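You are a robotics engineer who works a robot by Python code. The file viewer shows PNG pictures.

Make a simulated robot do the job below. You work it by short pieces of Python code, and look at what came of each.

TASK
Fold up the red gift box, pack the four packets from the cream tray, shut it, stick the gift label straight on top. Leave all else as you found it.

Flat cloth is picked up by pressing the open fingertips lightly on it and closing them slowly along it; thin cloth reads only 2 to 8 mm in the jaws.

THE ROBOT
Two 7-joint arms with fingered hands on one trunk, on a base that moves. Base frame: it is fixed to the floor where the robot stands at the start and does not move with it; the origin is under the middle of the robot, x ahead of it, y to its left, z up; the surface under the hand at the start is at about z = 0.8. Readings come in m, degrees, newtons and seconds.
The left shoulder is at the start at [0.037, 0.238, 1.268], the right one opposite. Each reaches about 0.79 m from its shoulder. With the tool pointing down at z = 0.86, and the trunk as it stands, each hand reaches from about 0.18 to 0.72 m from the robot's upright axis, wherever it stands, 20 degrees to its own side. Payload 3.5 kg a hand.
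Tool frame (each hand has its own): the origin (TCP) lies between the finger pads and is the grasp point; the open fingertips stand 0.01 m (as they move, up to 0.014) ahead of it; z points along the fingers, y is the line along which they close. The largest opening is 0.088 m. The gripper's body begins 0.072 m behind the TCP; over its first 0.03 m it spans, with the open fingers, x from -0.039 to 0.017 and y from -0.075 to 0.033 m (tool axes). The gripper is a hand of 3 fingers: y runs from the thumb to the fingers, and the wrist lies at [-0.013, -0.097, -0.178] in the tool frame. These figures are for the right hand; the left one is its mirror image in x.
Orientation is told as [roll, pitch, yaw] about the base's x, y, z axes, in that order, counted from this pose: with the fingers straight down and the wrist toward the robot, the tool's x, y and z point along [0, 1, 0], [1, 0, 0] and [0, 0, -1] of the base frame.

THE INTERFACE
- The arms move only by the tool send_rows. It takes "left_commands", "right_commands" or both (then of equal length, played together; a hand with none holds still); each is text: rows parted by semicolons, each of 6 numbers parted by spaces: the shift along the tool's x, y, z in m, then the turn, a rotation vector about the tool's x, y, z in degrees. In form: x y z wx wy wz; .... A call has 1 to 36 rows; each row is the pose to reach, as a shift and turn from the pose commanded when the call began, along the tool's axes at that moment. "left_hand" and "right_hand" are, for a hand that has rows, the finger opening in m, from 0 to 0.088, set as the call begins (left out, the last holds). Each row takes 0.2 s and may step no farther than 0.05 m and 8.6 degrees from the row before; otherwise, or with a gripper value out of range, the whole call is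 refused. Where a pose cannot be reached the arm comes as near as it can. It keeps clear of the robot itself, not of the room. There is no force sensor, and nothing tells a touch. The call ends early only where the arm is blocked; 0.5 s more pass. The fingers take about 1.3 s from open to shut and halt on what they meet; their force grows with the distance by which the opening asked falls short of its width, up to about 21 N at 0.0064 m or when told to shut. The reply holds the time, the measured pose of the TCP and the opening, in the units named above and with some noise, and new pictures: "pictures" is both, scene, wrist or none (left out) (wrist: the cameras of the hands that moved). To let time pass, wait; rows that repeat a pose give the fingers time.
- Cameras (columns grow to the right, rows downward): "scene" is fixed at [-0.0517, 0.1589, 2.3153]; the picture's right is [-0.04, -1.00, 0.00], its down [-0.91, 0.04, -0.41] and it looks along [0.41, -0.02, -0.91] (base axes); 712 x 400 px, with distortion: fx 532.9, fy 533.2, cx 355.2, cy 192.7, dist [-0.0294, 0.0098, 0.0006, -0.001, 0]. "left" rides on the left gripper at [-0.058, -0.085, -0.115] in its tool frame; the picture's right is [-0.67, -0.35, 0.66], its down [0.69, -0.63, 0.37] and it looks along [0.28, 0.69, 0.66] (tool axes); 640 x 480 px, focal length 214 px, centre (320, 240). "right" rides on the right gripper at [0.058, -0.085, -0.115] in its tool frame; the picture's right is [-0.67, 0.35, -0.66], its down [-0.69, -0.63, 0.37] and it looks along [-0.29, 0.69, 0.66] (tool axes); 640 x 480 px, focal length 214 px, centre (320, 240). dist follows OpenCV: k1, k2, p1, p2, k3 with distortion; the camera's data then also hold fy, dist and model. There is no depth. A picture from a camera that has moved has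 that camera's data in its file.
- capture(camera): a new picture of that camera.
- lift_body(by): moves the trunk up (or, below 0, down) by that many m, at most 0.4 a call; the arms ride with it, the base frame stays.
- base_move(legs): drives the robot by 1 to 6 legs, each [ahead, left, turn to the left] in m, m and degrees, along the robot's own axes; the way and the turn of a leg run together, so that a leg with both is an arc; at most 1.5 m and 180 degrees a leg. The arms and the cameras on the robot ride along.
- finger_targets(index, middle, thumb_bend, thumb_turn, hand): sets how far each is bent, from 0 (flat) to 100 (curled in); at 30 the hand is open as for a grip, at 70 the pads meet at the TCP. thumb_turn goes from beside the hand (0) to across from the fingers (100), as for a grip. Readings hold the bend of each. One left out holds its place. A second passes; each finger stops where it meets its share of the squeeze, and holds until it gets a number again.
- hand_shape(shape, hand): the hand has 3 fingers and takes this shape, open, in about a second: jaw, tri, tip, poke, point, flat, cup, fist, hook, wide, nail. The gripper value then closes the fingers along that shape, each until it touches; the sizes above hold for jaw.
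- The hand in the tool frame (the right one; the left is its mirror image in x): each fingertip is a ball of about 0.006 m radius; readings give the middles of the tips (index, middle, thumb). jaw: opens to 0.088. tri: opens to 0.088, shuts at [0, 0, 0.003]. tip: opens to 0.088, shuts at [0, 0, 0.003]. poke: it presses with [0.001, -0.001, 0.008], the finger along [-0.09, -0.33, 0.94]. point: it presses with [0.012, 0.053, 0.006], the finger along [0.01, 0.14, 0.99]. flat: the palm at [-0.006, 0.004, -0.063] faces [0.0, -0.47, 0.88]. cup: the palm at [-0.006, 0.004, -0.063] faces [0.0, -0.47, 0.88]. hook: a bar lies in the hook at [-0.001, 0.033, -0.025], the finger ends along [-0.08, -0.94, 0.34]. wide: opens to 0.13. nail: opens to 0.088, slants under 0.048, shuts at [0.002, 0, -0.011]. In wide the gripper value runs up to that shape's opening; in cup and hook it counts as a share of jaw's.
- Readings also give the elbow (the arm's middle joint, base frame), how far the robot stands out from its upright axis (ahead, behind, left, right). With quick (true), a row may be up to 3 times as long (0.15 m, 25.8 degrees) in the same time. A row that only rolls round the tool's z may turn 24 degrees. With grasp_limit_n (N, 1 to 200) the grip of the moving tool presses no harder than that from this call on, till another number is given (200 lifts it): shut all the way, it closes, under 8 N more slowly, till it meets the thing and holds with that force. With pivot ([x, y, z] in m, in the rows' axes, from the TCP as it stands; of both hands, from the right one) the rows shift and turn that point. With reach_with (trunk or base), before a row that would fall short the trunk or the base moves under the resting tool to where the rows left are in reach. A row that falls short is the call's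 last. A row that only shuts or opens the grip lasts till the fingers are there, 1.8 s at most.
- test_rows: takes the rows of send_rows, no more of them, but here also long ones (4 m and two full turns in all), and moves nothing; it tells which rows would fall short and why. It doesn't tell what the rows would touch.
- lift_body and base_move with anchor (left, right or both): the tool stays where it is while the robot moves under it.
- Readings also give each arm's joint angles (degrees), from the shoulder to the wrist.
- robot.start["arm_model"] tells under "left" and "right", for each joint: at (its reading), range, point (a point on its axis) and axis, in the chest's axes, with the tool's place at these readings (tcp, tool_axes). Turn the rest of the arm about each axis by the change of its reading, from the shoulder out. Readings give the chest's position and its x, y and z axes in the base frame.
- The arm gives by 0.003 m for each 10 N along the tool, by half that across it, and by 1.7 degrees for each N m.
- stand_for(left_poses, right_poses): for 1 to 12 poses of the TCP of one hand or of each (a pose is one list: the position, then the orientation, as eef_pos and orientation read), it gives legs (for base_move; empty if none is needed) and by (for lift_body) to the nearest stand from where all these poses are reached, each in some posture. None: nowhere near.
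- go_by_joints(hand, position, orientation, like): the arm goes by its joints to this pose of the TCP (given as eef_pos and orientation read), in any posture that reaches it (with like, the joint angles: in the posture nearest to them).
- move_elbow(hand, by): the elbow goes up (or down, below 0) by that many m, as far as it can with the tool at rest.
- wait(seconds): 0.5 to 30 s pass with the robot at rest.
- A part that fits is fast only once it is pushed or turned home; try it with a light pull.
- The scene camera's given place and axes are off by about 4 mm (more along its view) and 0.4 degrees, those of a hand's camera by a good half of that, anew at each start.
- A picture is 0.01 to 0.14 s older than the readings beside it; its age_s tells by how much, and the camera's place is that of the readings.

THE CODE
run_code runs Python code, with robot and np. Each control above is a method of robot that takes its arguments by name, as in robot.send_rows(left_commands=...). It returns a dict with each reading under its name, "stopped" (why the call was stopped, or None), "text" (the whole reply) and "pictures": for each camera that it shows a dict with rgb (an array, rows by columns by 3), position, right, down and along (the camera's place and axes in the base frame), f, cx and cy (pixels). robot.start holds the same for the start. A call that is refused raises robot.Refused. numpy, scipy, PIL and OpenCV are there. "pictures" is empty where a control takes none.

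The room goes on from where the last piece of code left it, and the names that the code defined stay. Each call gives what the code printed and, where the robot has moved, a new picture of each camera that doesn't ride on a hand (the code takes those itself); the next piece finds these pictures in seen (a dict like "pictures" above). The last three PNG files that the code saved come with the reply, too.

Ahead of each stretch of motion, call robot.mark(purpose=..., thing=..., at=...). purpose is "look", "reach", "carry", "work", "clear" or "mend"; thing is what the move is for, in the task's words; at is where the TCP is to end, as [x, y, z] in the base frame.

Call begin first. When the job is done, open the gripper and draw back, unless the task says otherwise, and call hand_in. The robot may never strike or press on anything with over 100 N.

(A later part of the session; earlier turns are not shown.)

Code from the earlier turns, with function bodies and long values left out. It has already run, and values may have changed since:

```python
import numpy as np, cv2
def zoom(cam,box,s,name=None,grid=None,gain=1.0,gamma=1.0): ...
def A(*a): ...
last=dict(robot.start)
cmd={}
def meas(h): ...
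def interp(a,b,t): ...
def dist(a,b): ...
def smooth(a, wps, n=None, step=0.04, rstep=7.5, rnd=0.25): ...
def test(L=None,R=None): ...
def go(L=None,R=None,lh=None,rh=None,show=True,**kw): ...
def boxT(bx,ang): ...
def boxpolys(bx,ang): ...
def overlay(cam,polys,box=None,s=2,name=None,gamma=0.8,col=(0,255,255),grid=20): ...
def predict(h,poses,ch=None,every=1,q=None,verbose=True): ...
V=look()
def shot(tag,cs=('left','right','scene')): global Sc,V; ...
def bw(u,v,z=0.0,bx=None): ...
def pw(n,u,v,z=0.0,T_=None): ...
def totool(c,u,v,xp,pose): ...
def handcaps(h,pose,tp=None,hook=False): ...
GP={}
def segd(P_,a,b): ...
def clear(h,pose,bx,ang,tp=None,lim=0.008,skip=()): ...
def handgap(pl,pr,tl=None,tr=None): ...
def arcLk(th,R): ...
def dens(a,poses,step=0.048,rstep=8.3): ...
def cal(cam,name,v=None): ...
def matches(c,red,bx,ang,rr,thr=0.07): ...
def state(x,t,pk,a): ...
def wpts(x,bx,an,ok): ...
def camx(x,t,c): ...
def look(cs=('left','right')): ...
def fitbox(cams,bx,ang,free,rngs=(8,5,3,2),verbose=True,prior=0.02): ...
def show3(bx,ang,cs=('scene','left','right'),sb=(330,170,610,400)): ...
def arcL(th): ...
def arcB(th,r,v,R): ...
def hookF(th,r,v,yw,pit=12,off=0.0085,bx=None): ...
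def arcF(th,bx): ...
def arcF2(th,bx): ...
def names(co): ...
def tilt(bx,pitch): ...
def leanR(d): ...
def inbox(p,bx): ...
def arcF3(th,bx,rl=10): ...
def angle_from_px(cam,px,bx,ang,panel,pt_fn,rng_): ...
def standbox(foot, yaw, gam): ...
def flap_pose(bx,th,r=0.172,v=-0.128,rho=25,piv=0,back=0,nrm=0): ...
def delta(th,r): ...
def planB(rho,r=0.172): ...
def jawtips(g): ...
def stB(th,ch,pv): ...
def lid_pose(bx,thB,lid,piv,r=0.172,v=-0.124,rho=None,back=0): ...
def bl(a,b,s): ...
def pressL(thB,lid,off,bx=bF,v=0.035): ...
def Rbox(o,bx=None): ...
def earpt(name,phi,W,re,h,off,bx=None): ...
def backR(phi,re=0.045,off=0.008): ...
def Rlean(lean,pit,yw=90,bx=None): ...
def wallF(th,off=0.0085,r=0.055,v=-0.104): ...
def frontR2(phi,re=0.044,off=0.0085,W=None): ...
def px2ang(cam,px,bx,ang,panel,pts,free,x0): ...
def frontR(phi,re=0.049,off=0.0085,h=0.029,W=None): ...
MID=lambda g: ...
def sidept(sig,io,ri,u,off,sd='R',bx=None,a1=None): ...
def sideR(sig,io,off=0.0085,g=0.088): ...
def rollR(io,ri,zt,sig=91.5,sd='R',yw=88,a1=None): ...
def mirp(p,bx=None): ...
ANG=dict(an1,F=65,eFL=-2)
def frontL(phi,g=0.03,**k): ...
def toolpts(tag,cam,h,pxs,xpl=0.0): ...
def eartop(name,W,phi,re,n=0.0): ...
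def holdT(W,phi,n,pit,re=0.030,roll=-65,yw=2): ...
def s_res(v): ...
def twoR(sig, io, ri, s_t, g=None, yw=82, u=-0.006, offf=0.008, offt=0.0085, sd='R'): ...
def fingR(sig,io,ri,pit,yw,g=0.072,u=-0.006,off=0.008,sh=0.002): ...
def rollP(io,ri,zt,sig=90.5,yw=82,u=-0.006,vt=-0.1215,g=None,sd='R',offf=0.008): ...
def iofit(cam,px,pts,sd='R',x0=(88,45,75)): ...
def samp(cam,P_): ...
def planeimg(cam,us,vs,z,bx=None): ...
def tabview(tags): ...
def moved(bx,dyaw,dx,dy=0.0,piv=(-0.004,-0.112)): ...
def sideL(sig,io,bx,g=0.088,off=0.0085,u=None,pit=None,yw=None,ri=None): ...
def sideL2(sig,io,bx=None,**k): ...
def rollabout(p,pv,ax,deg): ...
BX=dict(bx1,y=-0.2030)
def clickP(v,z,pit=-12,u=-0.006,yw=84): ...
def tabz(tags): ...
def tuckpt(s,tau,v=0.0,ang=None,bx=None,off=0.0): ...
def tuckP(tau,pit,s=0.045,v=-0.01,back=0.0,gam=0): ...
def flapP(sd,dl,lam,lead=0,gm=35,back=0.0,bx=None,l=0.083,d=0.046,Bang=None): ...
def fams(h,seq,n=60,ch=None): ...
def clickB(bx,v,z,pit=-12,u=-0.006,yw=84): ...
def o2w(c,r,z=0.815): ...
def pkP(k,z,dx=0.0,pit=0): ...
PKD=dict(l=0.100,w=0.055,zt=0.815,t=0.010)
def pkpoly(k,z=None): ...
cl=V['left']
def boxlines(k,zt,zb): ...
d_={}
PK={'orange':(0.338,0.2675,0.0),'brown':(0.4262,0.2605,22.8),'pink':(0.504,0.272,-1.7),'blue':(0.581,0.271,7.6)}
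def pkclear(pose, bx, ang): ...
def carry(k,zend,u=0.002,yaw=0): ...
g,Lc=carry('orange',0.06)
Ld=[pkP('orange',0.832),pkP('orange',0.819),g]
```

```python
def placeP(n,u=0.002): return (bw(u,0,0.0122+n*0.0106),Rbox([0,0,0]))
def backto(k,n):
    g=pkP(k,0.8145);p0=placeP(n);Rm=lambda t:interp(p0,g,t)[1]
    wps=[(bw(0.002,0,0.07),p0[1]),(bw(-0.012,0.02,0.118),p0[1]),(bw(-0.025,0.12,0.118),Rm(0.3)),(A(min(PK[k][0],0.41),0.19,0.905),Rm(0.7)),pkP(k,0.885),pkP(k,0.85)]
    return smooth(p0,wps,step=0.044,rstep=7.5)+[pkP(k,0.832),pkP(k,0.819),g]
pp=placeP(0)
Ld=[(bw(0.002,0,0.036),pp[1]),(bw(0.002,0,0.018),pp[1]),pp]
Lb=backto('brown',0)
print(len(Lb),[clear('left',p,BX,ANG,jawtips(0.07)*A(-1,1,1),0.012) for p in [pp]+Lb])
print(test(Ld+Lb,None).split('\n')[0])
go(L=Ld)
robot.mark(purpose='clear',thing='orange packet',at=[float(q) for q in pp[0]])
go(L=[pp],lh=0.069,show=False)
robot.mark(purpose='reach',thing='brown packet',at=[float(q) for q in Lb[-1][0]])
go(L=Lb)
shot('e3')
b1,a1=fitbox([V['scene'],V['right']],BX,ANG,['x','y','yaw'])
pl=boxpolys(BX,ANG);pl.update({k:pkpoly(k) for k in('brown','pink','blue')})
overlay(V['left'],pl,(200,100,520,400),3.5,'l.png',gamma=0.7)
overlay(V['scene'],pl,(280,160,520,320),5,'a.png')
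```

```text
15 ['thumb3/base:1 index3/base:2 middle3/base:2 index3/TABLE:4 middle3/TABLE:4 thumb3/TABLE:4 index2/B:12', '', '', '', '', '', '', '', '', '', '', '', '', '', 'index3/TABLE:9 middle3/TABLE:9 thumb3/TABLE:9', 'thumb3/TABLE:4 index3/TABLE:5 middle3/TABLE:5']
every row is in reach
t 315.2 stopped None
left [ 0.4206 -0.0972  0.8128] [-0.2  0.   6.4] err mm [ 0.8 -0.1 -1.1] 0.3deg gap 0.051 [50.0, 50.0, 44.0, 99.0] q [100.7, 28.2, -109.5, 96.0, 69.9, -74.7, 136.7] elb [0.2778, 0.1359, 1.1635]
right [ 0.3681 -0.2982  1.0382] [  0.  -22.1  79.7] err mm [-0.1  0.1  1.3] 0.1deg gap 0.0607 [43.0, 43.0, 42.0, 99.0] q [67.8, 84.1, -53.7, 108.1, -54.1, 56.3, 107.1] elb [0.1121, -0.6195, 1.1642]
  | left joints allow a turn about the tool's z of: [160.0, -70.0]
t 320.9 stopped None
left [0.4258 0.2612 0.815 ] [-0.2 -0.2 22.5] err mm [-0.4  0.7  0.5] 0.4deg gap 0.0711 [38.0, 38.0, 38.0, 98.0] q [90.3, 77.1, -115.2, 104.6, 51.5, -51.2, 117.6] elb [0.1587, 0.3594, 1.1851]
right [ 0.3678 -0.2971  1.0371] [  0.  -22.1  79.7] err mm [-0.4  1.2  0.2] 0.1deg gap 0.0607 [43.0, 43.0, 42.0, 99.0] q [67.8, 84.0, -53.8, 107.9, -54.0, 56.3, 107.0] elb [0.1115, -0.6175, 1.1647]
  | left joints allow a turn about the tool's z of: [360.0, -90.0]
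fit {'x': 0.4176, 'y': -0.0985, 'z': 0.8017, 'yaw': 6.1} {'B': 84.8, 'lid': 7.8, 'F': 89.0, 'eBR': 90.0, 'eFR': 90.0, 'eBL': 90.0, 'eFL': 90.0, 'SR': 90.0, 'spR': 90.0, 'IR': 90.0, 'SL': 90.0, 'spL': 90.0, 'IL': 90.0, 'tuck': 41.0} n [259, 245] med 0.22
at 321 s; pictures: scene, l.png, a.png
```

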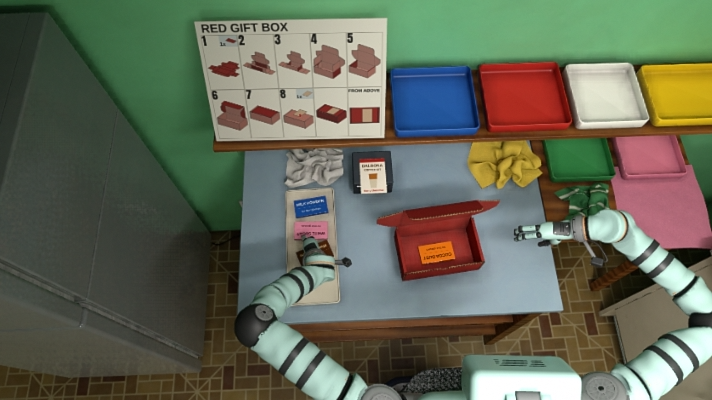

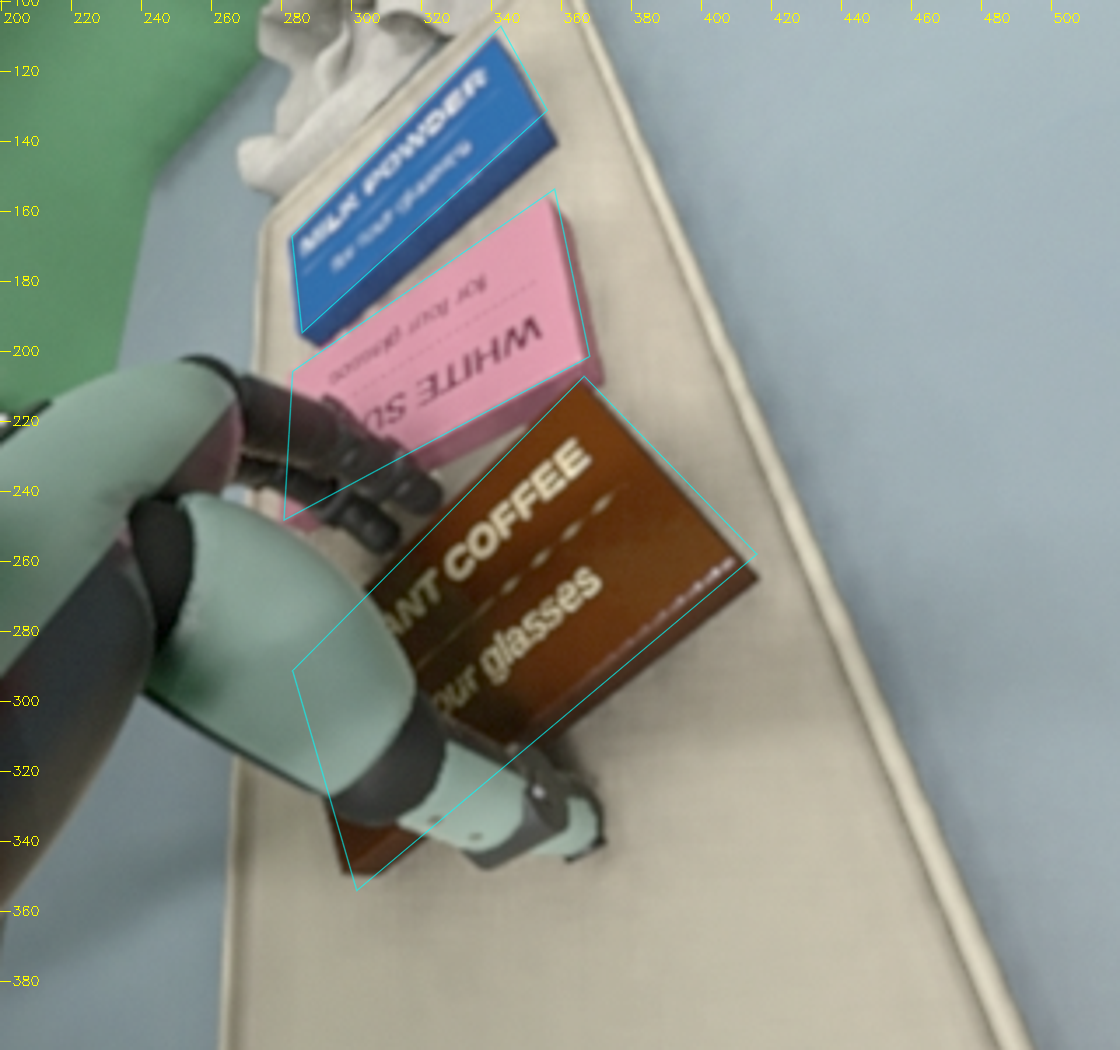

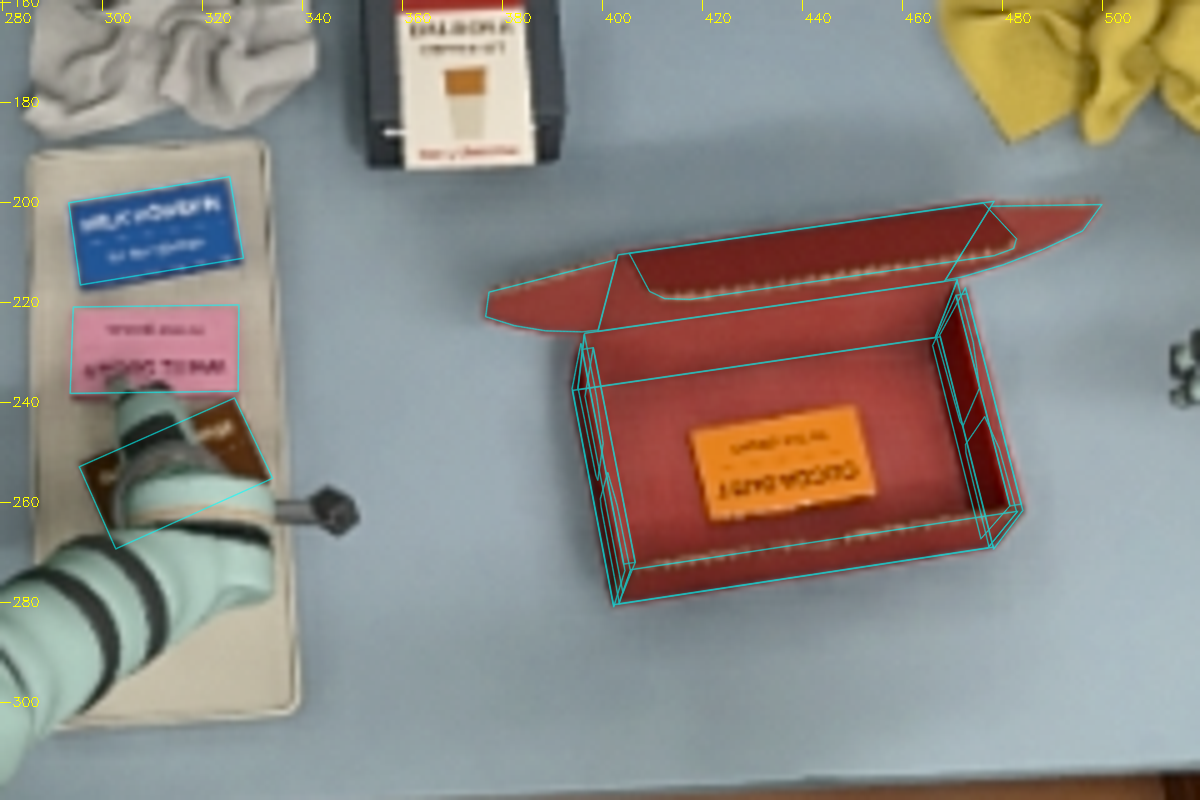

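```python
def packone(k,n,nxt,gopen=0.066):
    g=cmd['left']
    go(L=[g],lh=0.0,grasp_limit_n=10,show=False);print('gap',last['left_finger_gap'],last['left_eef_pos'])
    assert 0.047<last['left_finger_gap']<0.061
    pp=placeP(n);zt=0.0122+n*0.0106
    _,Lc=carry(k,zt+0.022);Lc=Lc+[(bw(0.002,0,zt+0.006),pp[1]),pp]
    print([pkclear(p,BX,ANG) for p in Lc]);print([clear('left',p,BX,ANG,jawtips(0.055)*A(-1,1,1),0.018) for p in Lc])
    t_=test(Lc,None);assert t_.startswith('every row'),t_
    robot.mark(purpose='carry',thing=k+' packet',at=[float(q) for q in pp[0]])
    go(L=Lc)
    shot('f'+k)
    robot.mark(purpose='clear',thing=k+' packet',at=[float(q) for q in pp[0]])
    go(L=[pp],lh=gopen,show=False)
    if nxt:
        Lb=backto(nxt,n);t_=test(Lb,None);assert t_.startswith('every row'),t_
        print([clear('left',p,BX,ANG,jawtips(gopen)*A(-1,1,1),0.015) for p in Lb[:-3]])
        robot.mark(purpose='reach',thing=nxt+' packet',at=[float(q) for q in Lb[-1][0]])
        go(L=Lb)
        shot('g'+nxt)
        pl=boxpolys(BX,ANG);pl.update({k:pkpoly(k) for k in(nxt,'blue')})
        overlay(V['left'],pl,(200,100,520,400),3.5,'l.png',gamma=0.7)
        overlay(V['scene'],pl,(280,160,520,320),5,'a.png')
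PK['pink']=(0.5032,0.2725,-1.7)
_,Lc=carry('brown',0.045);print([pkclear(p,BX,ANG) for p in Lc],[clear('left',p,BX,ANG,jawtips(0.055)*A(-1,1,1),0.018) for p in Lc])
Lb=backto('pink',1);bad=[clear('left',p,BX,ANG,jawtips(0.066)*A(-1,1,1),0.012) for p in Lb[:-3]];print(bad)
if not any(bad): packone('brown',1,'pink')
```

```text
['dL:172', 'dL:151', 'dL:116', 'dL:80', 'dL:55', 'spL:49', 'IL:35', 'IL:35', 'spL:35', 'IL:41', 'F:40', 'B:41', 'B:39'] ['', '', '', '', '', '', '', '', '', '', '', '', '']
['', '', '', '', '', '', '', '', '', '', '', '', '']
gap 0.0504 [0.4265, 0.2614, 0.8139]
['dL:172', 'dL:151', 'dL:116', 'dL:80', 'dL:55', 'spL:49', 'IL:35', 'IL:35', 'spL:35', 'IL:41', 'F:40', 'B:41', 'B:39', 'B:38', 'B:37']
['', '', '', '', '', '', '', '', '', '', '', '', '', 'thumb3/base:16 index3/base:17 middle3/base:17 index1/B:18', 'thumb3/base:10 index3/base:11 middle3/base:11 thumb3/TABLE:13 index3/TABLE:14 middle3/TABLE:14 index1/B:17']
t 326.0 stopped None
left [ 0.4188 -0.0979  0.8256] [-0.1  0.3  6.1] err mm [-1.  -0.8  1.1] 0.3deg gap 0.0495 [49.0, 48.0, 47.0, 100.0] q [102.6, 29.3, -109.0, 97.6, 71.9, -75.3, 136.2] elb [0.275, 0.1376, 1.1697]
right [ 0.3677 -0.2979  1.0371] [  0.  -22.1  79.7] err mm [-0.5  0.4  0.2] 0.1deg gap 0.0607 [43.0, 43.0, 42.0, 99.0] q [68.1, 84.4, -53.6, 108.3, -54.0, 56.4, 107.4] elb [0.1109, -0.6186, 1.1641]
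  | left joints allow a turn about the tool's z of: [160.0, -70.0]
['', '', '', '', '', '', '', '', '', '', '', '', '']
t 331.8 stopped None
left [0.5034 0.2735 0.813 ] [-0.1 -0.2 -1.5] err mm [ 0.2  1.  -1.5] 0.3deg gap 0.0679 [40.0, 40.0, 39.0, 99.0] q [91.5, 69.6, -118.3, 80.3, 75.6, -18.9, 57.9] elb [0.1845, 0.3345, 1.1768]
right [ 0.3682 -0.2983  1.0376] [  0.  -22.   79.7] err mm [ 0.  -0.   0.7] 0.1deg gap 0.0607 [43.0, 43.0, 42.0, 99.0] q [67.9, 84.2, -53.6, 108.1, -54.0, 56.4, 107.2] elb [0.1109, -0.6186, 1.1641]
  | left joints allow a turn about the tool's z of: [0.0, 0.0]
at 332 s; pictures: scene, l.png, a.png
```

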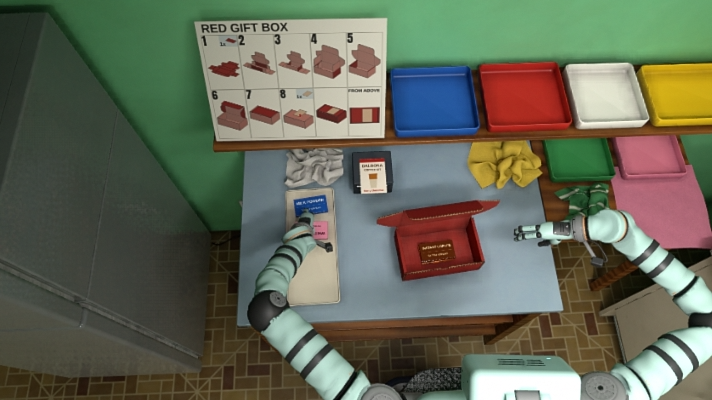

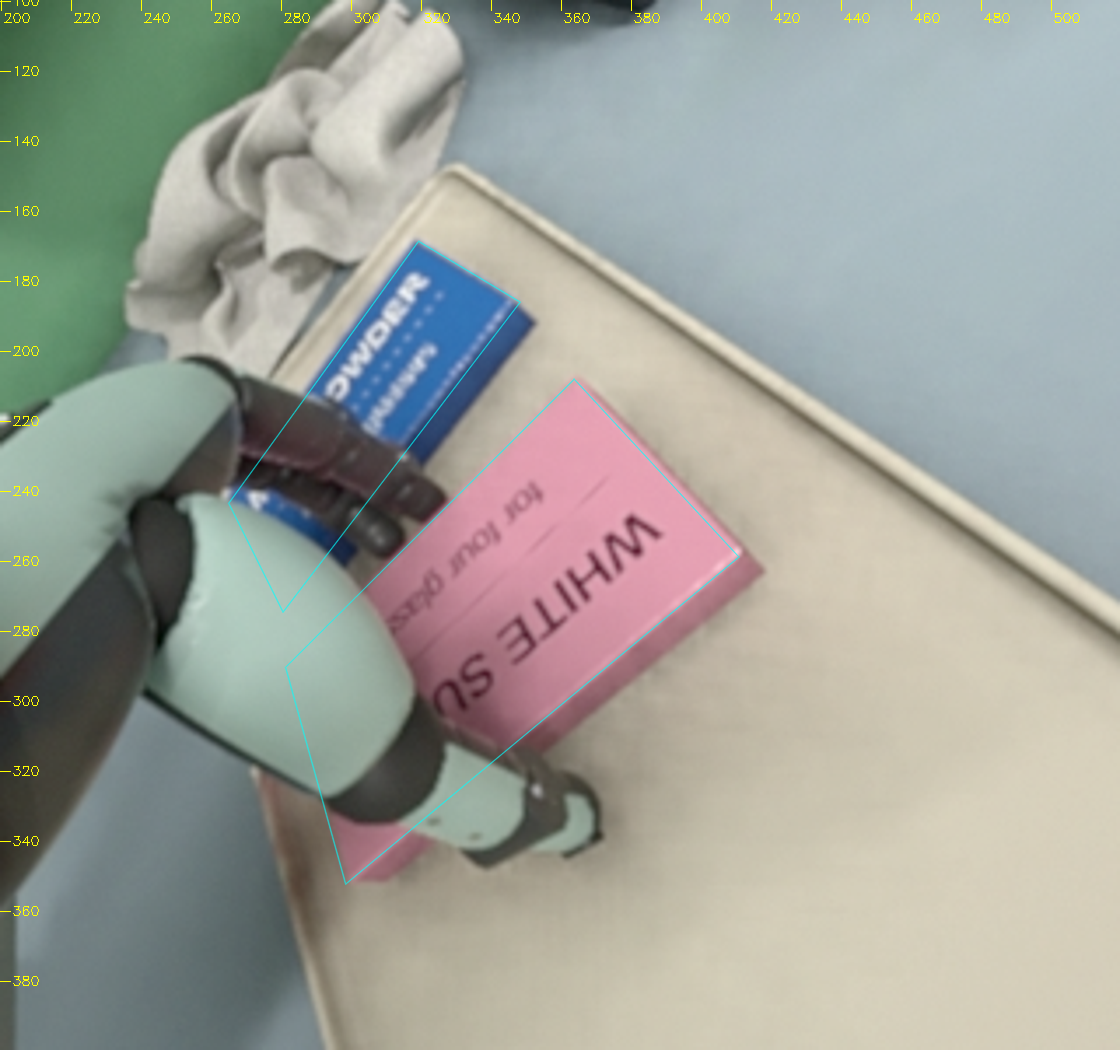

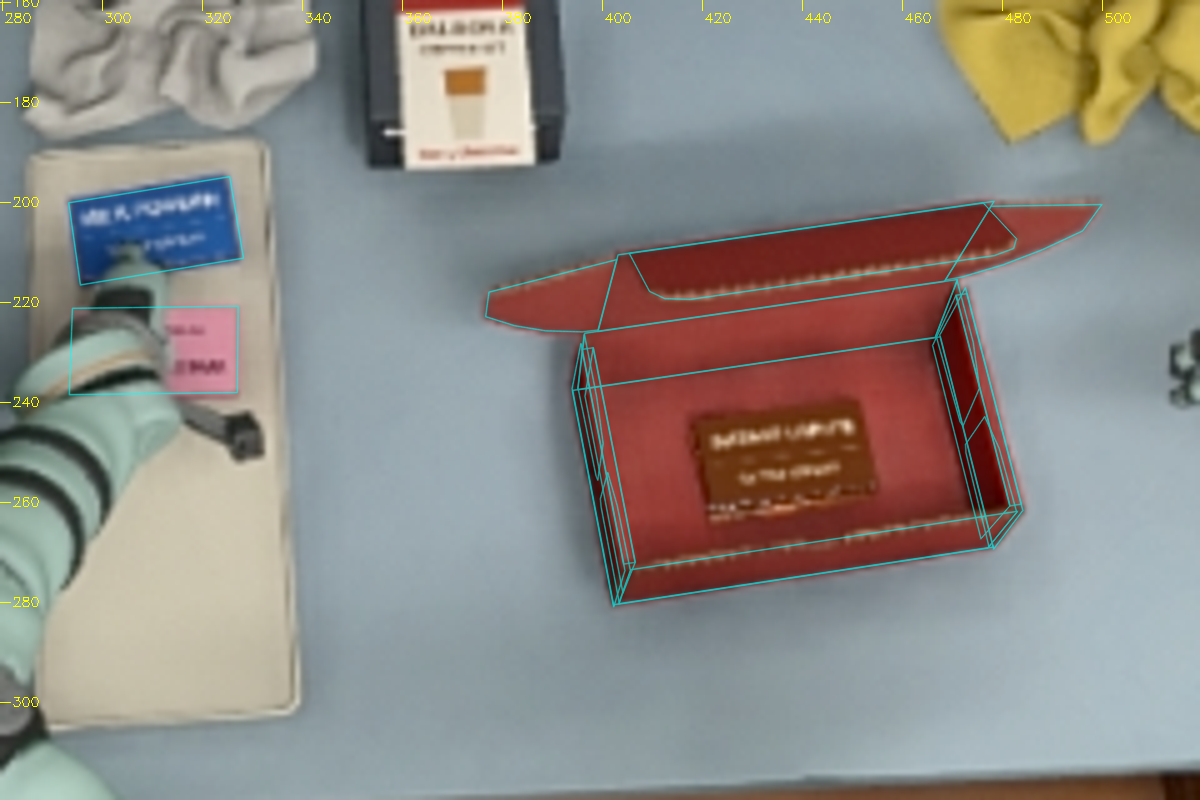

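```python
PK['blue']=(0.582,0.271,7.6)
_,Lc=carry('pink',0.055);print([pkclear(p,BX,ANG) for p in Lc],[clear('left',p,BX,ANG,jawtips(0.055)*A(-1,1,1),0.018) for p in Lc])
Lb=backto('blue',2);bad=[clear('left',p,BX,ANG,jawtips(0.07)*A(-1,1,1),0.012) for p in Lb[:-3]];print(bad)
print([p[0].round(3).tolist() for p in Lb])
t_=test(Lc+Lb,None);print(t_)
if not any(bad) and t_.startswith('every row'): packone('pink',2,'blue',0.070)
```

```text
['dL:178', 'dL:149', 'dL:119', 'dL:91', 'dL:68', 'dL:54', 'spL:50', 'spL:35', 'spL:35', 'spL:35', 'spL:38', 'F:41', 'F:41', 'B:40'] ['', '', '', '', '', '', '', '', '', '', '', '', 'index1/lid:18', '']
['', '', '', '', '', '', '', '', '', '', '', '', '', '']
[[0.419, -0.097, 0.861], [0.41, -0.086, 0.9], [0.397, -0.051, 0.918], [0.388, -0.009, 0.919], [0.387, 0.033, 0.918], [0.391, 0.076, 0.915], [0.398, 0.118, 0.911], [0.413, 0.157, 0.907], [0.438, 0.191, 0.903], [0.471, 0.217, 0.898], [0.509, 0.237, 0.893], [0.547, 0.255, 0.887], [0.581, 0.27, 0.869], [0.582, 0.271, 0.85], [0.582, 0.271, 0.832], [0.582, 0.271, 0.819], [0.582, 0.271, 0.814]]
every row is in reach
left fingertips at the last pose, as now bent (base frame): [[0.621, 0.271, 0.81], [0.62, 0.285, 0.811], [0.543, 0.266, 0.811]]
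gap 0.0523 [0.5033, 0.2732, 0.8131]
['dL:178', 'dL:149', 'dL:119', 'dL:92', 'dL:68', 'dL:54', 'spL:51', 'spL:35', 'spL:35', 'spL:35', 'spL:38', 'F:41', 'F:41', 'B:40', 'B:39', 'B:38']
['', '', '', '', '', '', '', '', '', '', '', '', 'index1/lid:18', '', '', '']
t 336.8 stopped None
left [ 0.4191 -0.1005  0.8361] [-0.3 -0.2  6.3] err mm [-0.7 -3.4  1. ] 0.4deg gap 0.0494 [47.0, 48.0, 48.0, 99.0] q [104.3, 29.2, -109.6, 98.1, 72.9, -74.8, 136.7] elb [0.2759, 0.1343, 1.184]
right [ 0.3689 -0.2981  1.0371] [  0.  -22.1  79.7] err mm [0.7 0.2 0.2] 0.1deg gap 0.0607 [43.0, 43.0, 42.0, 99.0] q [67.9, 84.1, -53.7, 108.1, -54.1, 56.3, 107.2] elb [0.1122, -0.6143, 1.1609]
  | left joints allow a turn about the tool's z of: [60.0, -70.0]
['index1/lid:15', '', '', '', '', '', '', '', '', '', '', '', '', '']
t 343.4 stopped None
left [0.5816 0.271  0.8138] [0.2 0.1 7.6] err mm [-0.4  0.  -0.7] 0.2deg gap 0.0703 [38.0, 39.0, 38.0, 98.0] q [86.9, 54.7, -110.9, 53.8, 101.1, -27.9, 42.5] elb [0.2306, 0.2825, 1.1334]
right [ 0.3692 -0.2978  1.0363] [  0.1 -22.   79.7] err mm [ 1.   0.5 -0.6] 0.1deg gap 0.0607 [43.0, 43.0, 42.0, 99.0] q [67.9, 84.2, -53.7, 108.2, -54.0, 56.3, 107.1] elb [0.1126, -0.6164, 1.1647]
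  | left joints allow a turn about the tool's z of: [0.0, -60.0]
at 343 s; pictures: scene, l.png, a.png
```

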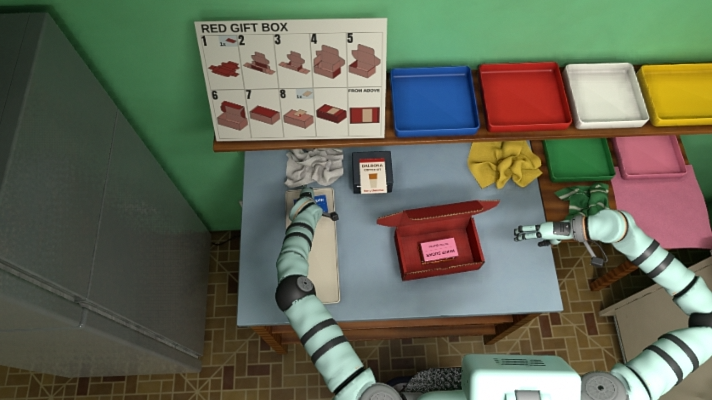

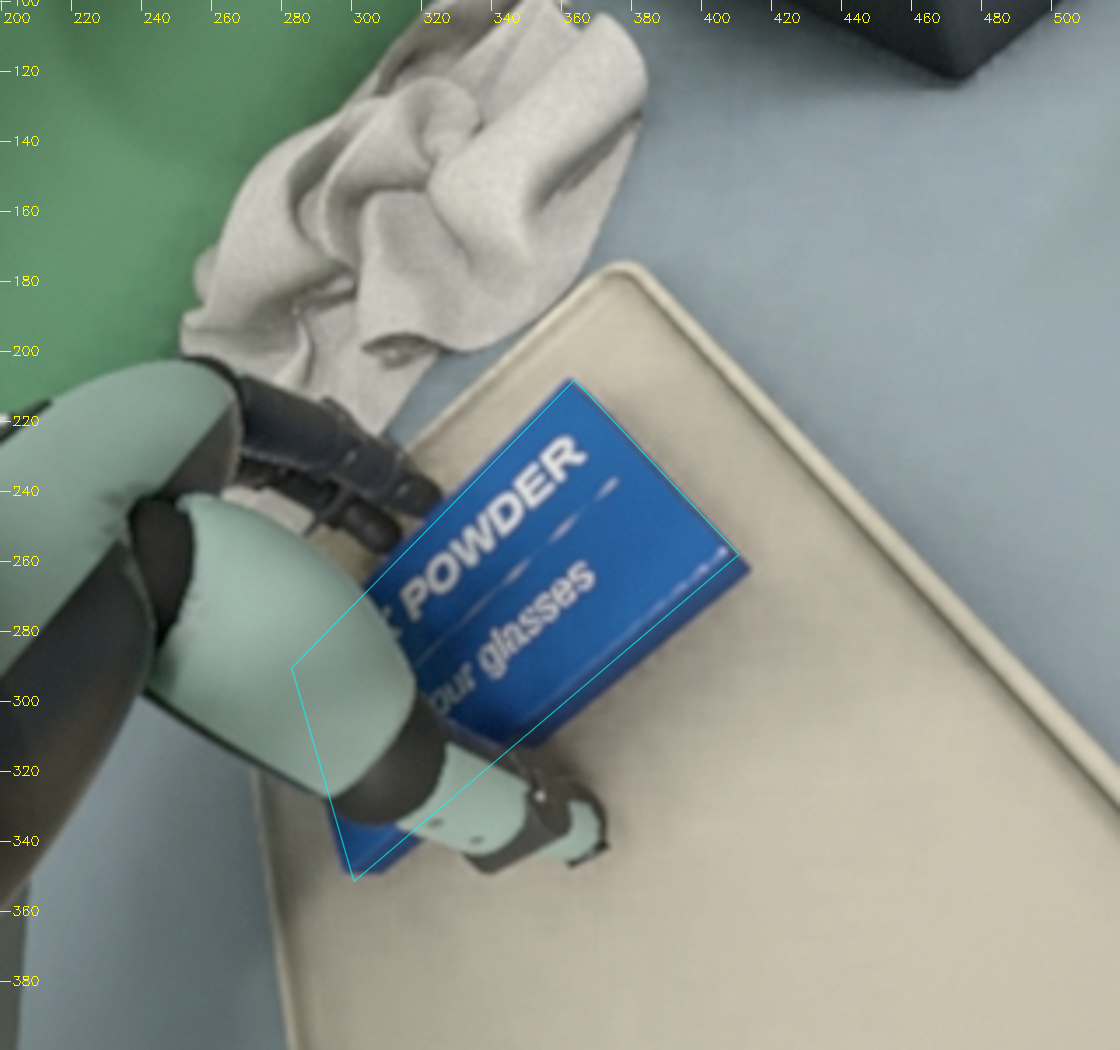

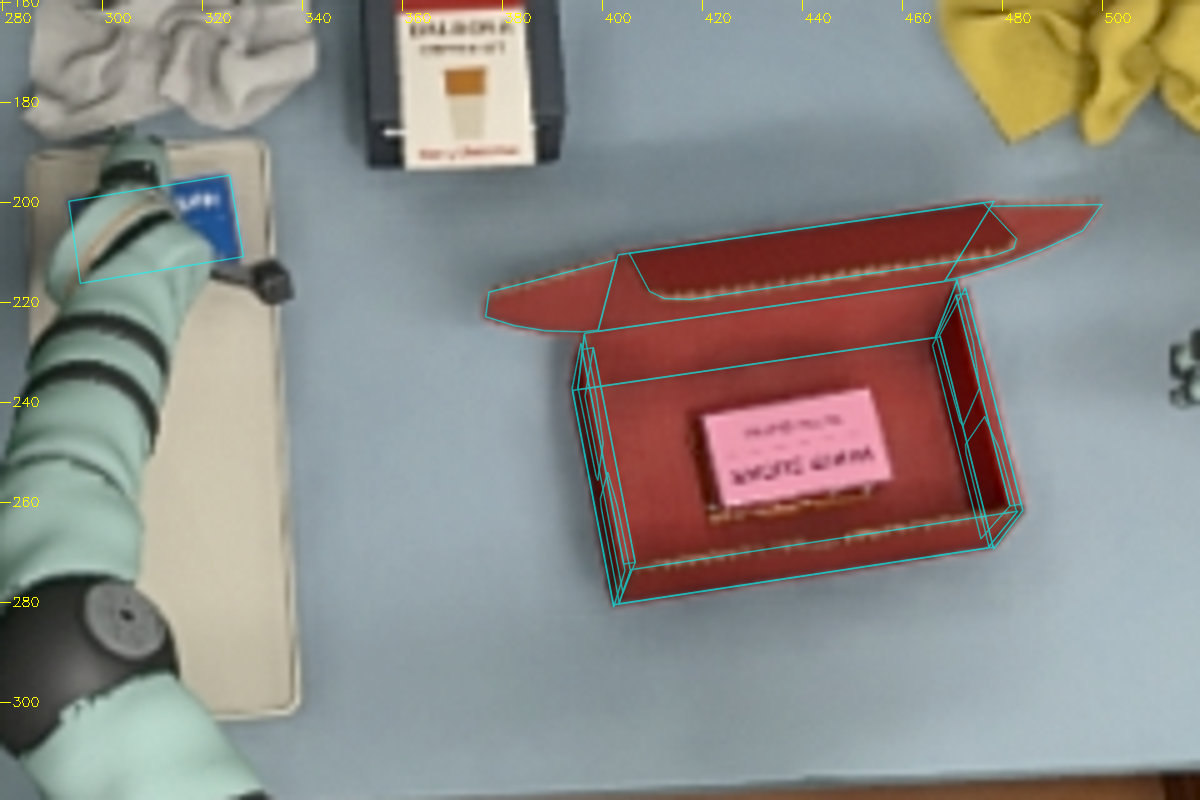

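```python
zoom(V['left'],(330,0,640,200),4,'t.png',grid=20,gamma=0.7)
def placeP(n,u=0.002): return (bw(u,0,0.0122+n*0.0106+(0.0025 if n==3 else 0)),Rbox([0,0,0]))
_,Lc=carry('blue',0.066);a_1=[pkclear(p,BX,ANG) for p in Lc];a_2=[clear('left',p,BX,ANG,jawtips(0.055)*A(-1,1,1),0.012) for p in Lc];print(a_1,a_2)
print([p[0].round(3).tolist() for p in Lc])
if not any(a_2): packone('blue',3,None,0.066)
shot('h0')
overlay(V['left'],boxpolys(BX,ANG),(160,80,560,420),3,'l.png',gamma=0.7)
zoom(V['right'],(140,170,340,350),5,'r.png',gamma=0.7);
```

```text
['dL:195', 'dL:162', 'dL:129', 'dL:104', 'dL:86', 'dL:65', 'dL:50', 'dL:51', 'spL:36', 'SL:35', 'spL:35', 'IL:35', 'F:43', 'F:41', 'B:41'] ['', '', '', '', '', '', '', '', '', '', '', '', '', '', '']
[[0.579, 0.27, 0.838], [0.56, 0.259, 0.871], [0.527, 0.242, 0.886], [0.492, 0.224, 0.898], [0.457, 0.206, 0.907], [0.426, 0.182, 0.915], [0.401, 0.151, 0.921], [0.388, 0.113, 0.925], [0.386, 0.073, 0.926], [0.388, 0.032, 0.926], [0.391, -0.008, 0.926], [0.398, -0.048, 0.925], [0.408, -0.086, 0.919], [0.419, -0.097, 0.886], [0.42, -0.097, 0.868]]
gap 0.0529 [0.5817, 0.271, 0.8138]
['dL:195', 'dL:162', 'dL:129', 'dL:104', 'dL:86', 'dL:65', 'dL:50', 'dL:51', 'spL:36', 'SL:35', 'spL:35', 'IL:35', 'F:43', 'F:41', 'B:41', 'B:40', 'B:40']
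['', '', '', '', '', '', '', '', '', '', '', '', '', '', '', '', '']
t 348.5 stopped None
left [ 0.419  -0.0995  0.849 ] [0.2 0.2 6.2] err mm [-0.8 -2.4  0.8] 0.3deg gap 0.0506 [48.0, 48.0, 46.0, 99.0] q [107.9, 29.7, -111.0, 99.4, 75.6, -73.6, 136.3] elb [0.2752, 0.1313, 1.201]
right [ 0.3676 -0.2989  1.0353] [  0.  -22.1  79.7] err mm [-0.6 -0.6 -1.6] 0.1deg gap 0.0607 [43.0, 43.0, 42.0, 99.0] q [68.1, 84.4, -53.6, 108.3, -54.0, 56.4, 107.4] elb [0.1128, -0.6201, 1.1661]
  | left joints allow a turn about the tool's z of: [60.0, -70.0]
at 350 s; pictures: scene, t.png, l.png, r.png
```

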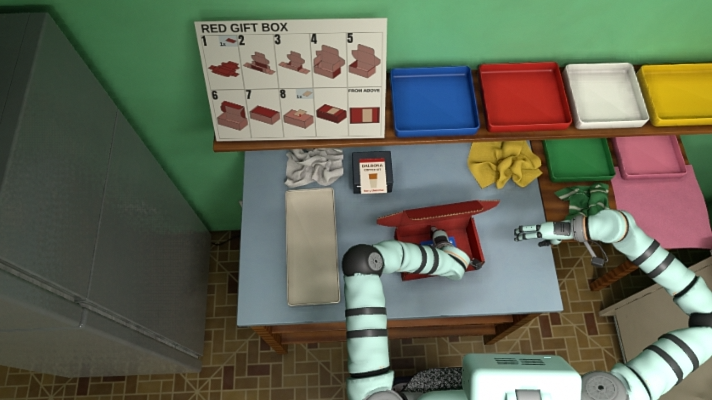

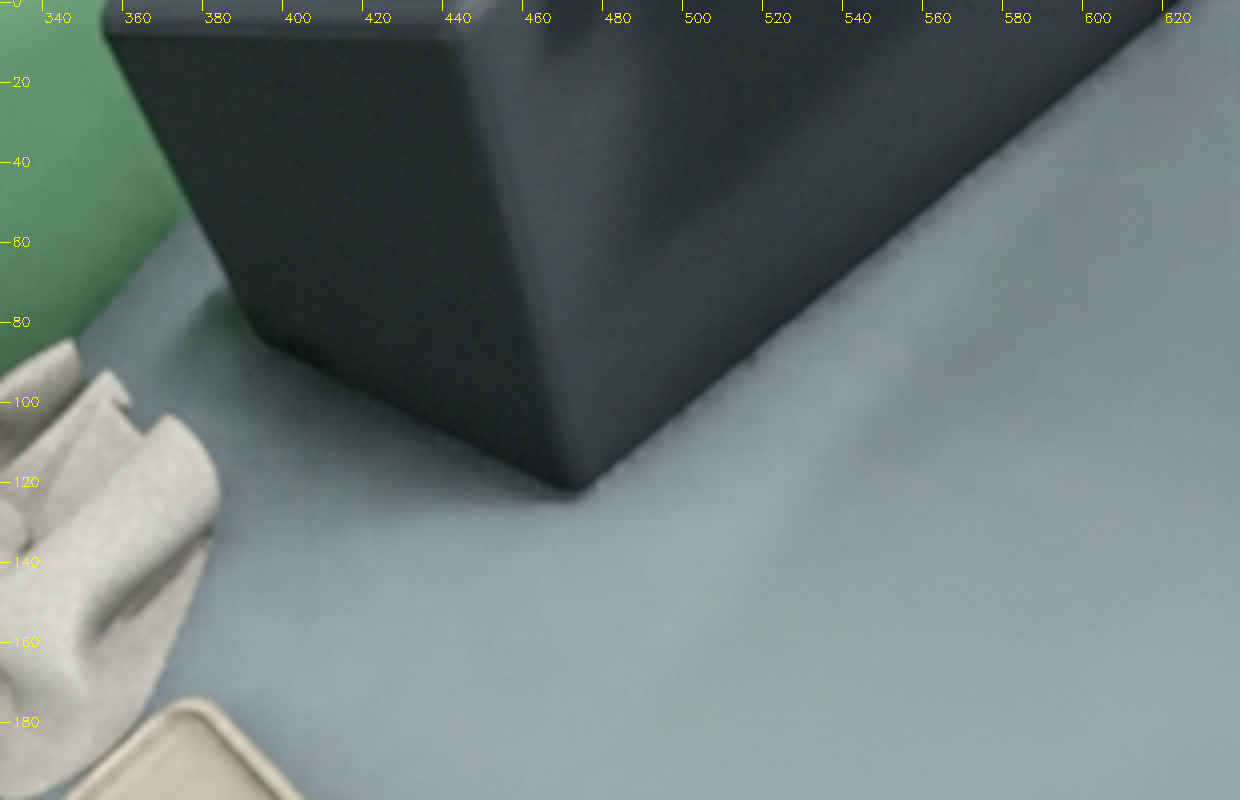

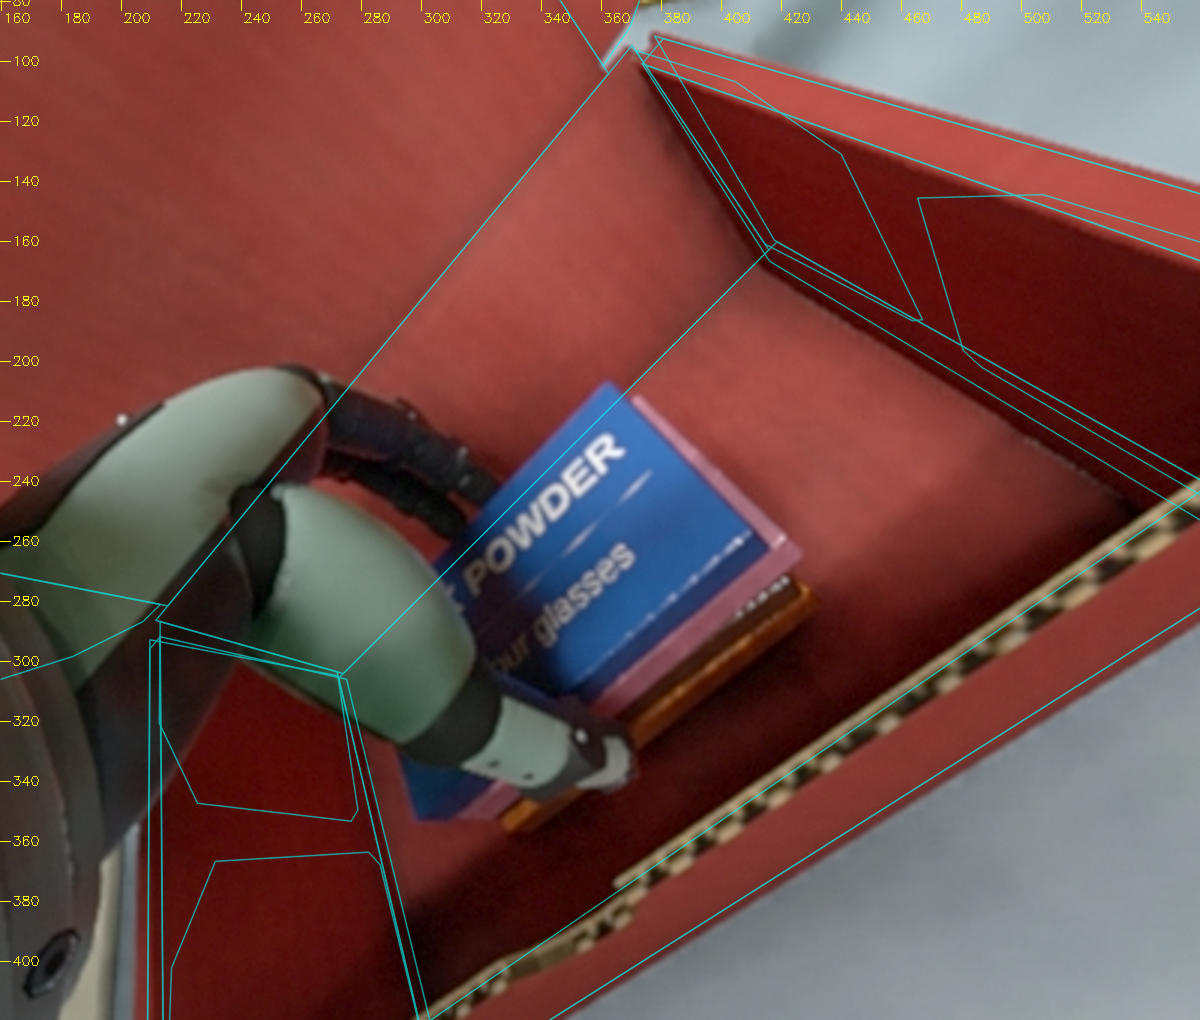

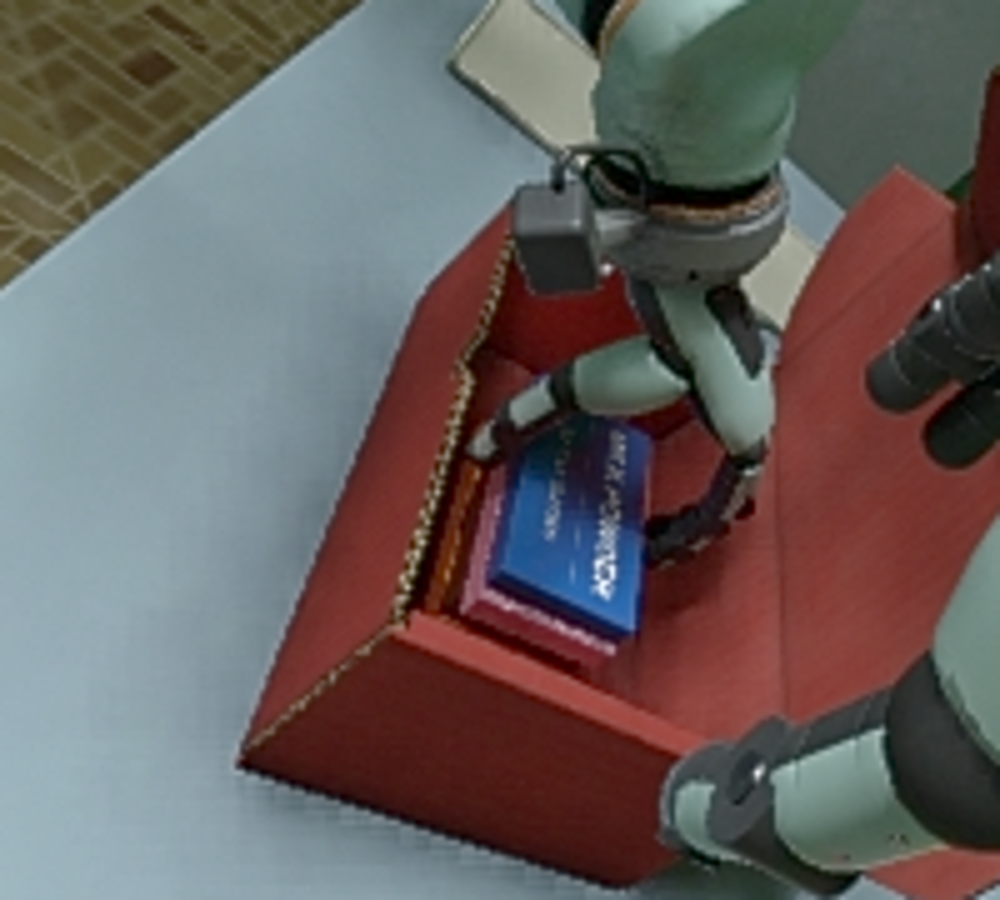

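```python
b1,a1=fitbox([V['scene'],V['right'],V['left']],BX,ANG,['x','y','yaw','lid','B','dL','dR'])
BX.update(x=float(b1['x']),y=float(b1['y']),yaw=float(b1['yaw']));ANG.update(B=float(a1['B']),lid=float(a1['lid']))
lam0=ANG['B']+ANG['lid']-90;print('lam0',lam0)
FS=[(0,lam0,26,35),(4,lam0,29,35),(10,lam0,30,35),(19,lam0,28,35),(30,lam0,24,35),(42,lam0,19,36),(55,lam0,14,37),(68,lam0,9,38),(80,lam0,5,39),(91,lam0+1,2,40),(100,lam0+3,0,40)]
LS=[(100,11,0,41),(100,18,0,43),(100,25,0,46),(99,32,0,49),(98,39,0,52),(97,45,0,55)]
p0=cmd['left']
def apr(sd): return [flapP(sd,*FS[0],back=b) for b in(0.06,0.03,0.0)]
wL=[(bw(0.0,0.0,0.095),p0[1]),(bw(-0.02,0.05,0.14),Rbox([0,-8,-22])),(bw(-0.03,0.17,0.19),Rbox([0,-22,-78])),(bw(0.025,0.205,0.205),interp((p0[0],Rbox([0,-22,-78])),apr('L')[0],0.75)[1])]+apr('L')
Lp=smooth(p0,wL,step=0.04,rstep=7.9);print(len(Lp))
pr=cmd['right']
wR=[(bw(0.025,-0.205,0.21),interp(pr,apr('R')[0],0.75)[1])]+apr('R')
Rp=smooth(pr,wR,step=0.04,rstep=7.0);print(len(Rp))
Rp=[pr]*(len(Lp)-len(Rp))+Rp
for a,b in zip(Lp,Rp): print(inbox(a[0],BX).round(3),clear('left',a,BX,ANG,jawtips(0.05)*A(-1,1,1),0.016),'|',inbox(b[0],BX).round(3),clear('right',b,BX,ANG,jawtips(0.05),0.016))
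fl=[flapP('L',*f) for f in FS[1:]+LS];fr=[flapP('R',*f) for f in FS[1:]+LS]
print(max(dist(a,b)[1] for a,b in zip(fl,fl[1:])))
print(test(Lp[::-1][::2][::-1]+fl,Rp[::-1][::2][::-1]+fr))
o=predict('left',Lp+fl);print([np.round(x[0]).astype(int).tolist() for x in o[::4]])
o=predict('right',Rp+fr);print([np.round(x[0]).astype(int).tolist() for x in o[::4]])
print(min(np.hypot(max(0.607-b[0],0),max(1.13-b[2],0))-r for p in Rp+fr for n,a,b,r in handcaps('right',p)))
```

```text
fit {'x': 0.4166, 'y': -0.098, 'z': 0.8017, 'yaw': 6.1} {'B': 81.2, 'lid': 12.9, 'F': 89.0, 'eBR': 90.0, 'eFR': 90.0, 'eBL': 90.0, 'eFL': 90.0, 'SR': 90.0, 'spR': 90.0, 'IR': 90.0, 'SL': 90.0, 'spL': 90.0, 'IL': 90.0, 'tuck': 41.0, 'dL': 2.4, 'dR': 1.1} n [185, 169, 113] med 0.33
lam0 4.041881270104511
25
16
[0.002 0.001 0.07 ]  | [-0.069 -0.194  0.235] 
[-0.004  0.011  0.103]  | [-0.069 -0.194  0.235] 
[-0.011  0.027  0.12 ]  | [-0.069 -0.194  0.235] 
[-0.016  0.044  0.132]  | [-0.069 -0.194  0.235] 
[-0.019  0.06   0.141]  | [-0.069 -0.194  0.235] 
[-0.021  0.075  0.149]  | [-0.069 -0.194  0.235] 
[-0.023  0.091  0.157]  | [-0.069 -0.194  0.235] 
[-0.025  0.107  0.164]  | [-0.069 -0.194  0.235] 
[-0.026  0.123  0.17 ]  | [-0.069 -0.194  0.235] 
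[-0.026  0.137  0.176]  | [-0.064 -0.195  0.234] 
[-0.024  0.149  0.181]  | [-0.055 -0.196  0.231] 
[-0.022  0.16   0.186]  | [-0.046 -0.197  0.229] 
[-0.018  0.169  0.19 ]  | [-0.036 -0.198  0.226] 
[-0.014  0.177  0.193]  | [-0.027 -0.199  0.224] 
[-0.008  0.183  0.196]  | [-0.018 -0.2    0.221] 
[-0.002  0.188  0.198]  | [-0.009 -0.201  0.219] 
[0.004 0.191 0.199]  | [-0.    -0.202  0.216] 
[0.01  0.195 0.2  ]  | [ 0.009 -0.202  0.214] 
[0.017 0.198 0.201]  | [ 0.017 -0.202  0.211] 
[0.024 0.2   0.202]  | [ 0.026 -0.202  0.208] 
[0.031 0.201 0.201]  | [ 0.033 -0.201  0.204] 
[0.038 0.199 0.199]  | [ 0.04  -0.198  0.199] 
[0.049 0.191 0.192]  | [ 0.049 -0.19   0.191] 
[0.065 0.163 0.171] thumb3/dL:14 | [ 0.065 -0.163  0.171] thumb3/dR:14
[0.071 0.151 0.162] thumb3/dL:14 | [ 0.071 -0.151  0.162] thumb3/dR:14
8.062156959362271
every row is in reach
left fingertips at the last pose, as now bent (base frame): [[0.401, -0.041, 0.903], [0.403, -0.04, 0.917], [0.387, 0.035, 0.901]]
right fingertips at the last pose, as now bent (base frame): [[0.413, -0.16, 0.903], [0.415, -0.161, 0.918], [0.415, -0.233, 0.902]]
left max err 0.0mm 0.0deg elbow z min 1.056 end [0.18  0.324 1.056] wrist z 0.941 1.117 q [ 64.  59. -92. 128. -19. -75.  51.]
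[[110, 32, -110, 101, 78, -74, 135], [112, 58, -109, 124, 54, -58, 114], [119, 78, -124, 124, 34, -8, 75], [121, 82, -132, 111, 8, 34, 52], [113, 81, -124, 98, -5, 58, 23], [107, 76, -117, 86, -17, 76, -8], [99, 62, -112, 70, -20, 81, -24], [99, 76, -110, 103, 4, 30, -6], [87, 74, -91, 125, 22, -31, 23], [76, 63, -86, 131, 12, -70, 46], [64, 59, -92, 128, -19, -75, 51]]
right max err 6.0mm 4.4deg elbow z min 0.831 end [-0.01  -0.388  0.831] wrist z 0.941 1.165 q [  10.    8.  -13.  120. -152.   44.   61.]
[[68, 84, -54, 108, -54, 57, 107], [68, 84, -54, 108, -54, 57, 107], [68, 84, -54, 108, -54, 57, 107], [66, 75, -51, 96, -54, 69, 75], [69, 66, -51, 80, -60, 87, 38], [76, 56, -57, 61, -68, 106, -1], [81, 41, -63, 41, -75, 113, -24], [62, 57, -47, 86, -69, 62, 28], [56, 57, -46, 113, -128, 42, 113], [31, 31, -23, 121, -162, 58, 103], [10, 8, -13, 120, -152, 44, 61]]
0.022928149787925768
at 350 s; pictures: scene
```

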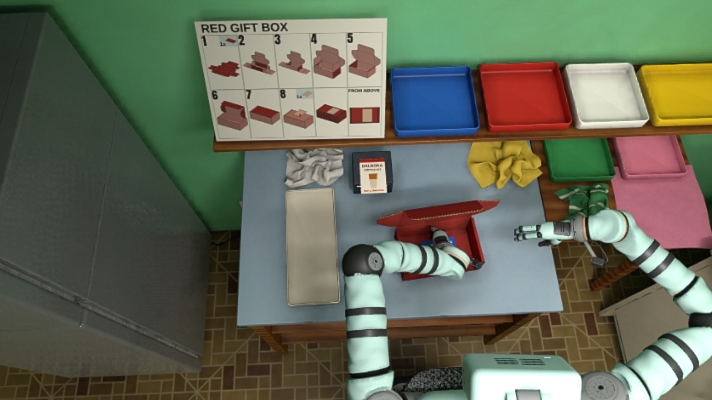

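```python
ANG.update(B=84.5,lid=8.2);lam0=2.7
FS=[(0,lam0,26,35),(4,lam0,29,35),(10,lam0,30,35),(19,lam0,28,35),(30,lam0,24,35),(42,lam0,19,36),(55,lam0,14,37),(68,lam0,9,38),(80,lam0,5,39),(91,lam0+1,2,40),(100,lam0+3,0,40)]
wL=[(bw(0.0,0.0,0.095),p0[1]),(bw(-0.02,0.05,0.14),Rbox([0,-8,-22])),(bw(-0.03,0.17,0.19),Rbox([0,-22,-78])),(bw(0.025,0.205,0.205),interp((p0[0],Rbox([0,-22,-78])),apr('L')[0],0.75)[1])]+apr('L')
Lp=smooth(p0,wL,step=0.034,rstep=7.9)
wR=[(bw(0.025,-0.205,0.21),interp(pr,apr('R')[0],0.75)[1])]+apr('R')
Rp=smooth(pr,wR,step=0.034,rstep=7.0)
Rp=[pr]*(len(Lp)-len(Rp))+Rp
# the left jaw keeps its width until it is clear of the packets: it only narrows to 0.06
print(len(Lp),test(Lp,Rp).split('\n')[0],[clear('left',a,BX,ANG,jawtips(0.066)*A(-1,1,1),0.012) for a in Lp])
robot.mark(purpose='reach',thing='dust flaps of the red gift box',at=[float(q) for q in Lp[-1][0]])
go(L=Lp,R=Rp)
shot('h1')
b1,a1=fitbox([V['scene'],V['right'],V['left']],BX,ANG,['x','y','yaw','lid','B','dL','dR'])
show3(b1,a1,sb=(320,150,560,320))
```

```text
25 every row is in reach ['', '', '', '', '', '', '', '', '', '', '', '', '', '', '', '', '', '', '', '', '', '', '', '', '']
t 356.3 stopped None
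left [0.4697 0.0603 0.9631] [  56.3    2.5 -147.9] err mm [ 0.5  1.2 -0.8] 0.1deg gap 0.0664 [40.0, 40.0, 40.0, 98.0] q [96.8, 62.7, -107.0, 71.5, -23.5, 80.4, -20.5] elb [0.2144, 0.3034, 1.188]
right [ 0.5029 -0.2425  0.9648] [-56.2   2.2 159.8] err mm [ 1.8 -1.9  0.9] 0.3deg gap 0.0607 [43.0, 43.0, 42.0, 99.0] q [81.0, 41.6, -62.1, 41.7, -75.2, 114.3, -23.6] elb [0.2563, -0.4558, 1.1026]
  | left joints allow a turn about the tool's z of: [150.0, -180.0] / right joints allow a turn about the tool's z of: [290.0, -360.0]
fit {'x': 0.417, 'y': -0.0977, 'z': 0.8017, 'yaw': 5.7} {'B': 84.5, 'lid': 7.7, 'F': 89.0, 'eBR': 90.0, 'eFR': 90.0, 'eBL': 90.0, 'eFL': 90.0, 'SR': 90.0, 'spR': 90.0, 'IR': 90.0, 'SL': 90.0, 'spL': 90.0, 'IL': 90.0, 'tuck': 41.0, 'dL': 2.5, 'dR': -0.6} n [255, 202, 154] med 0.43
at 356 s; pictures: scene, a.png, l.png, r.png
```

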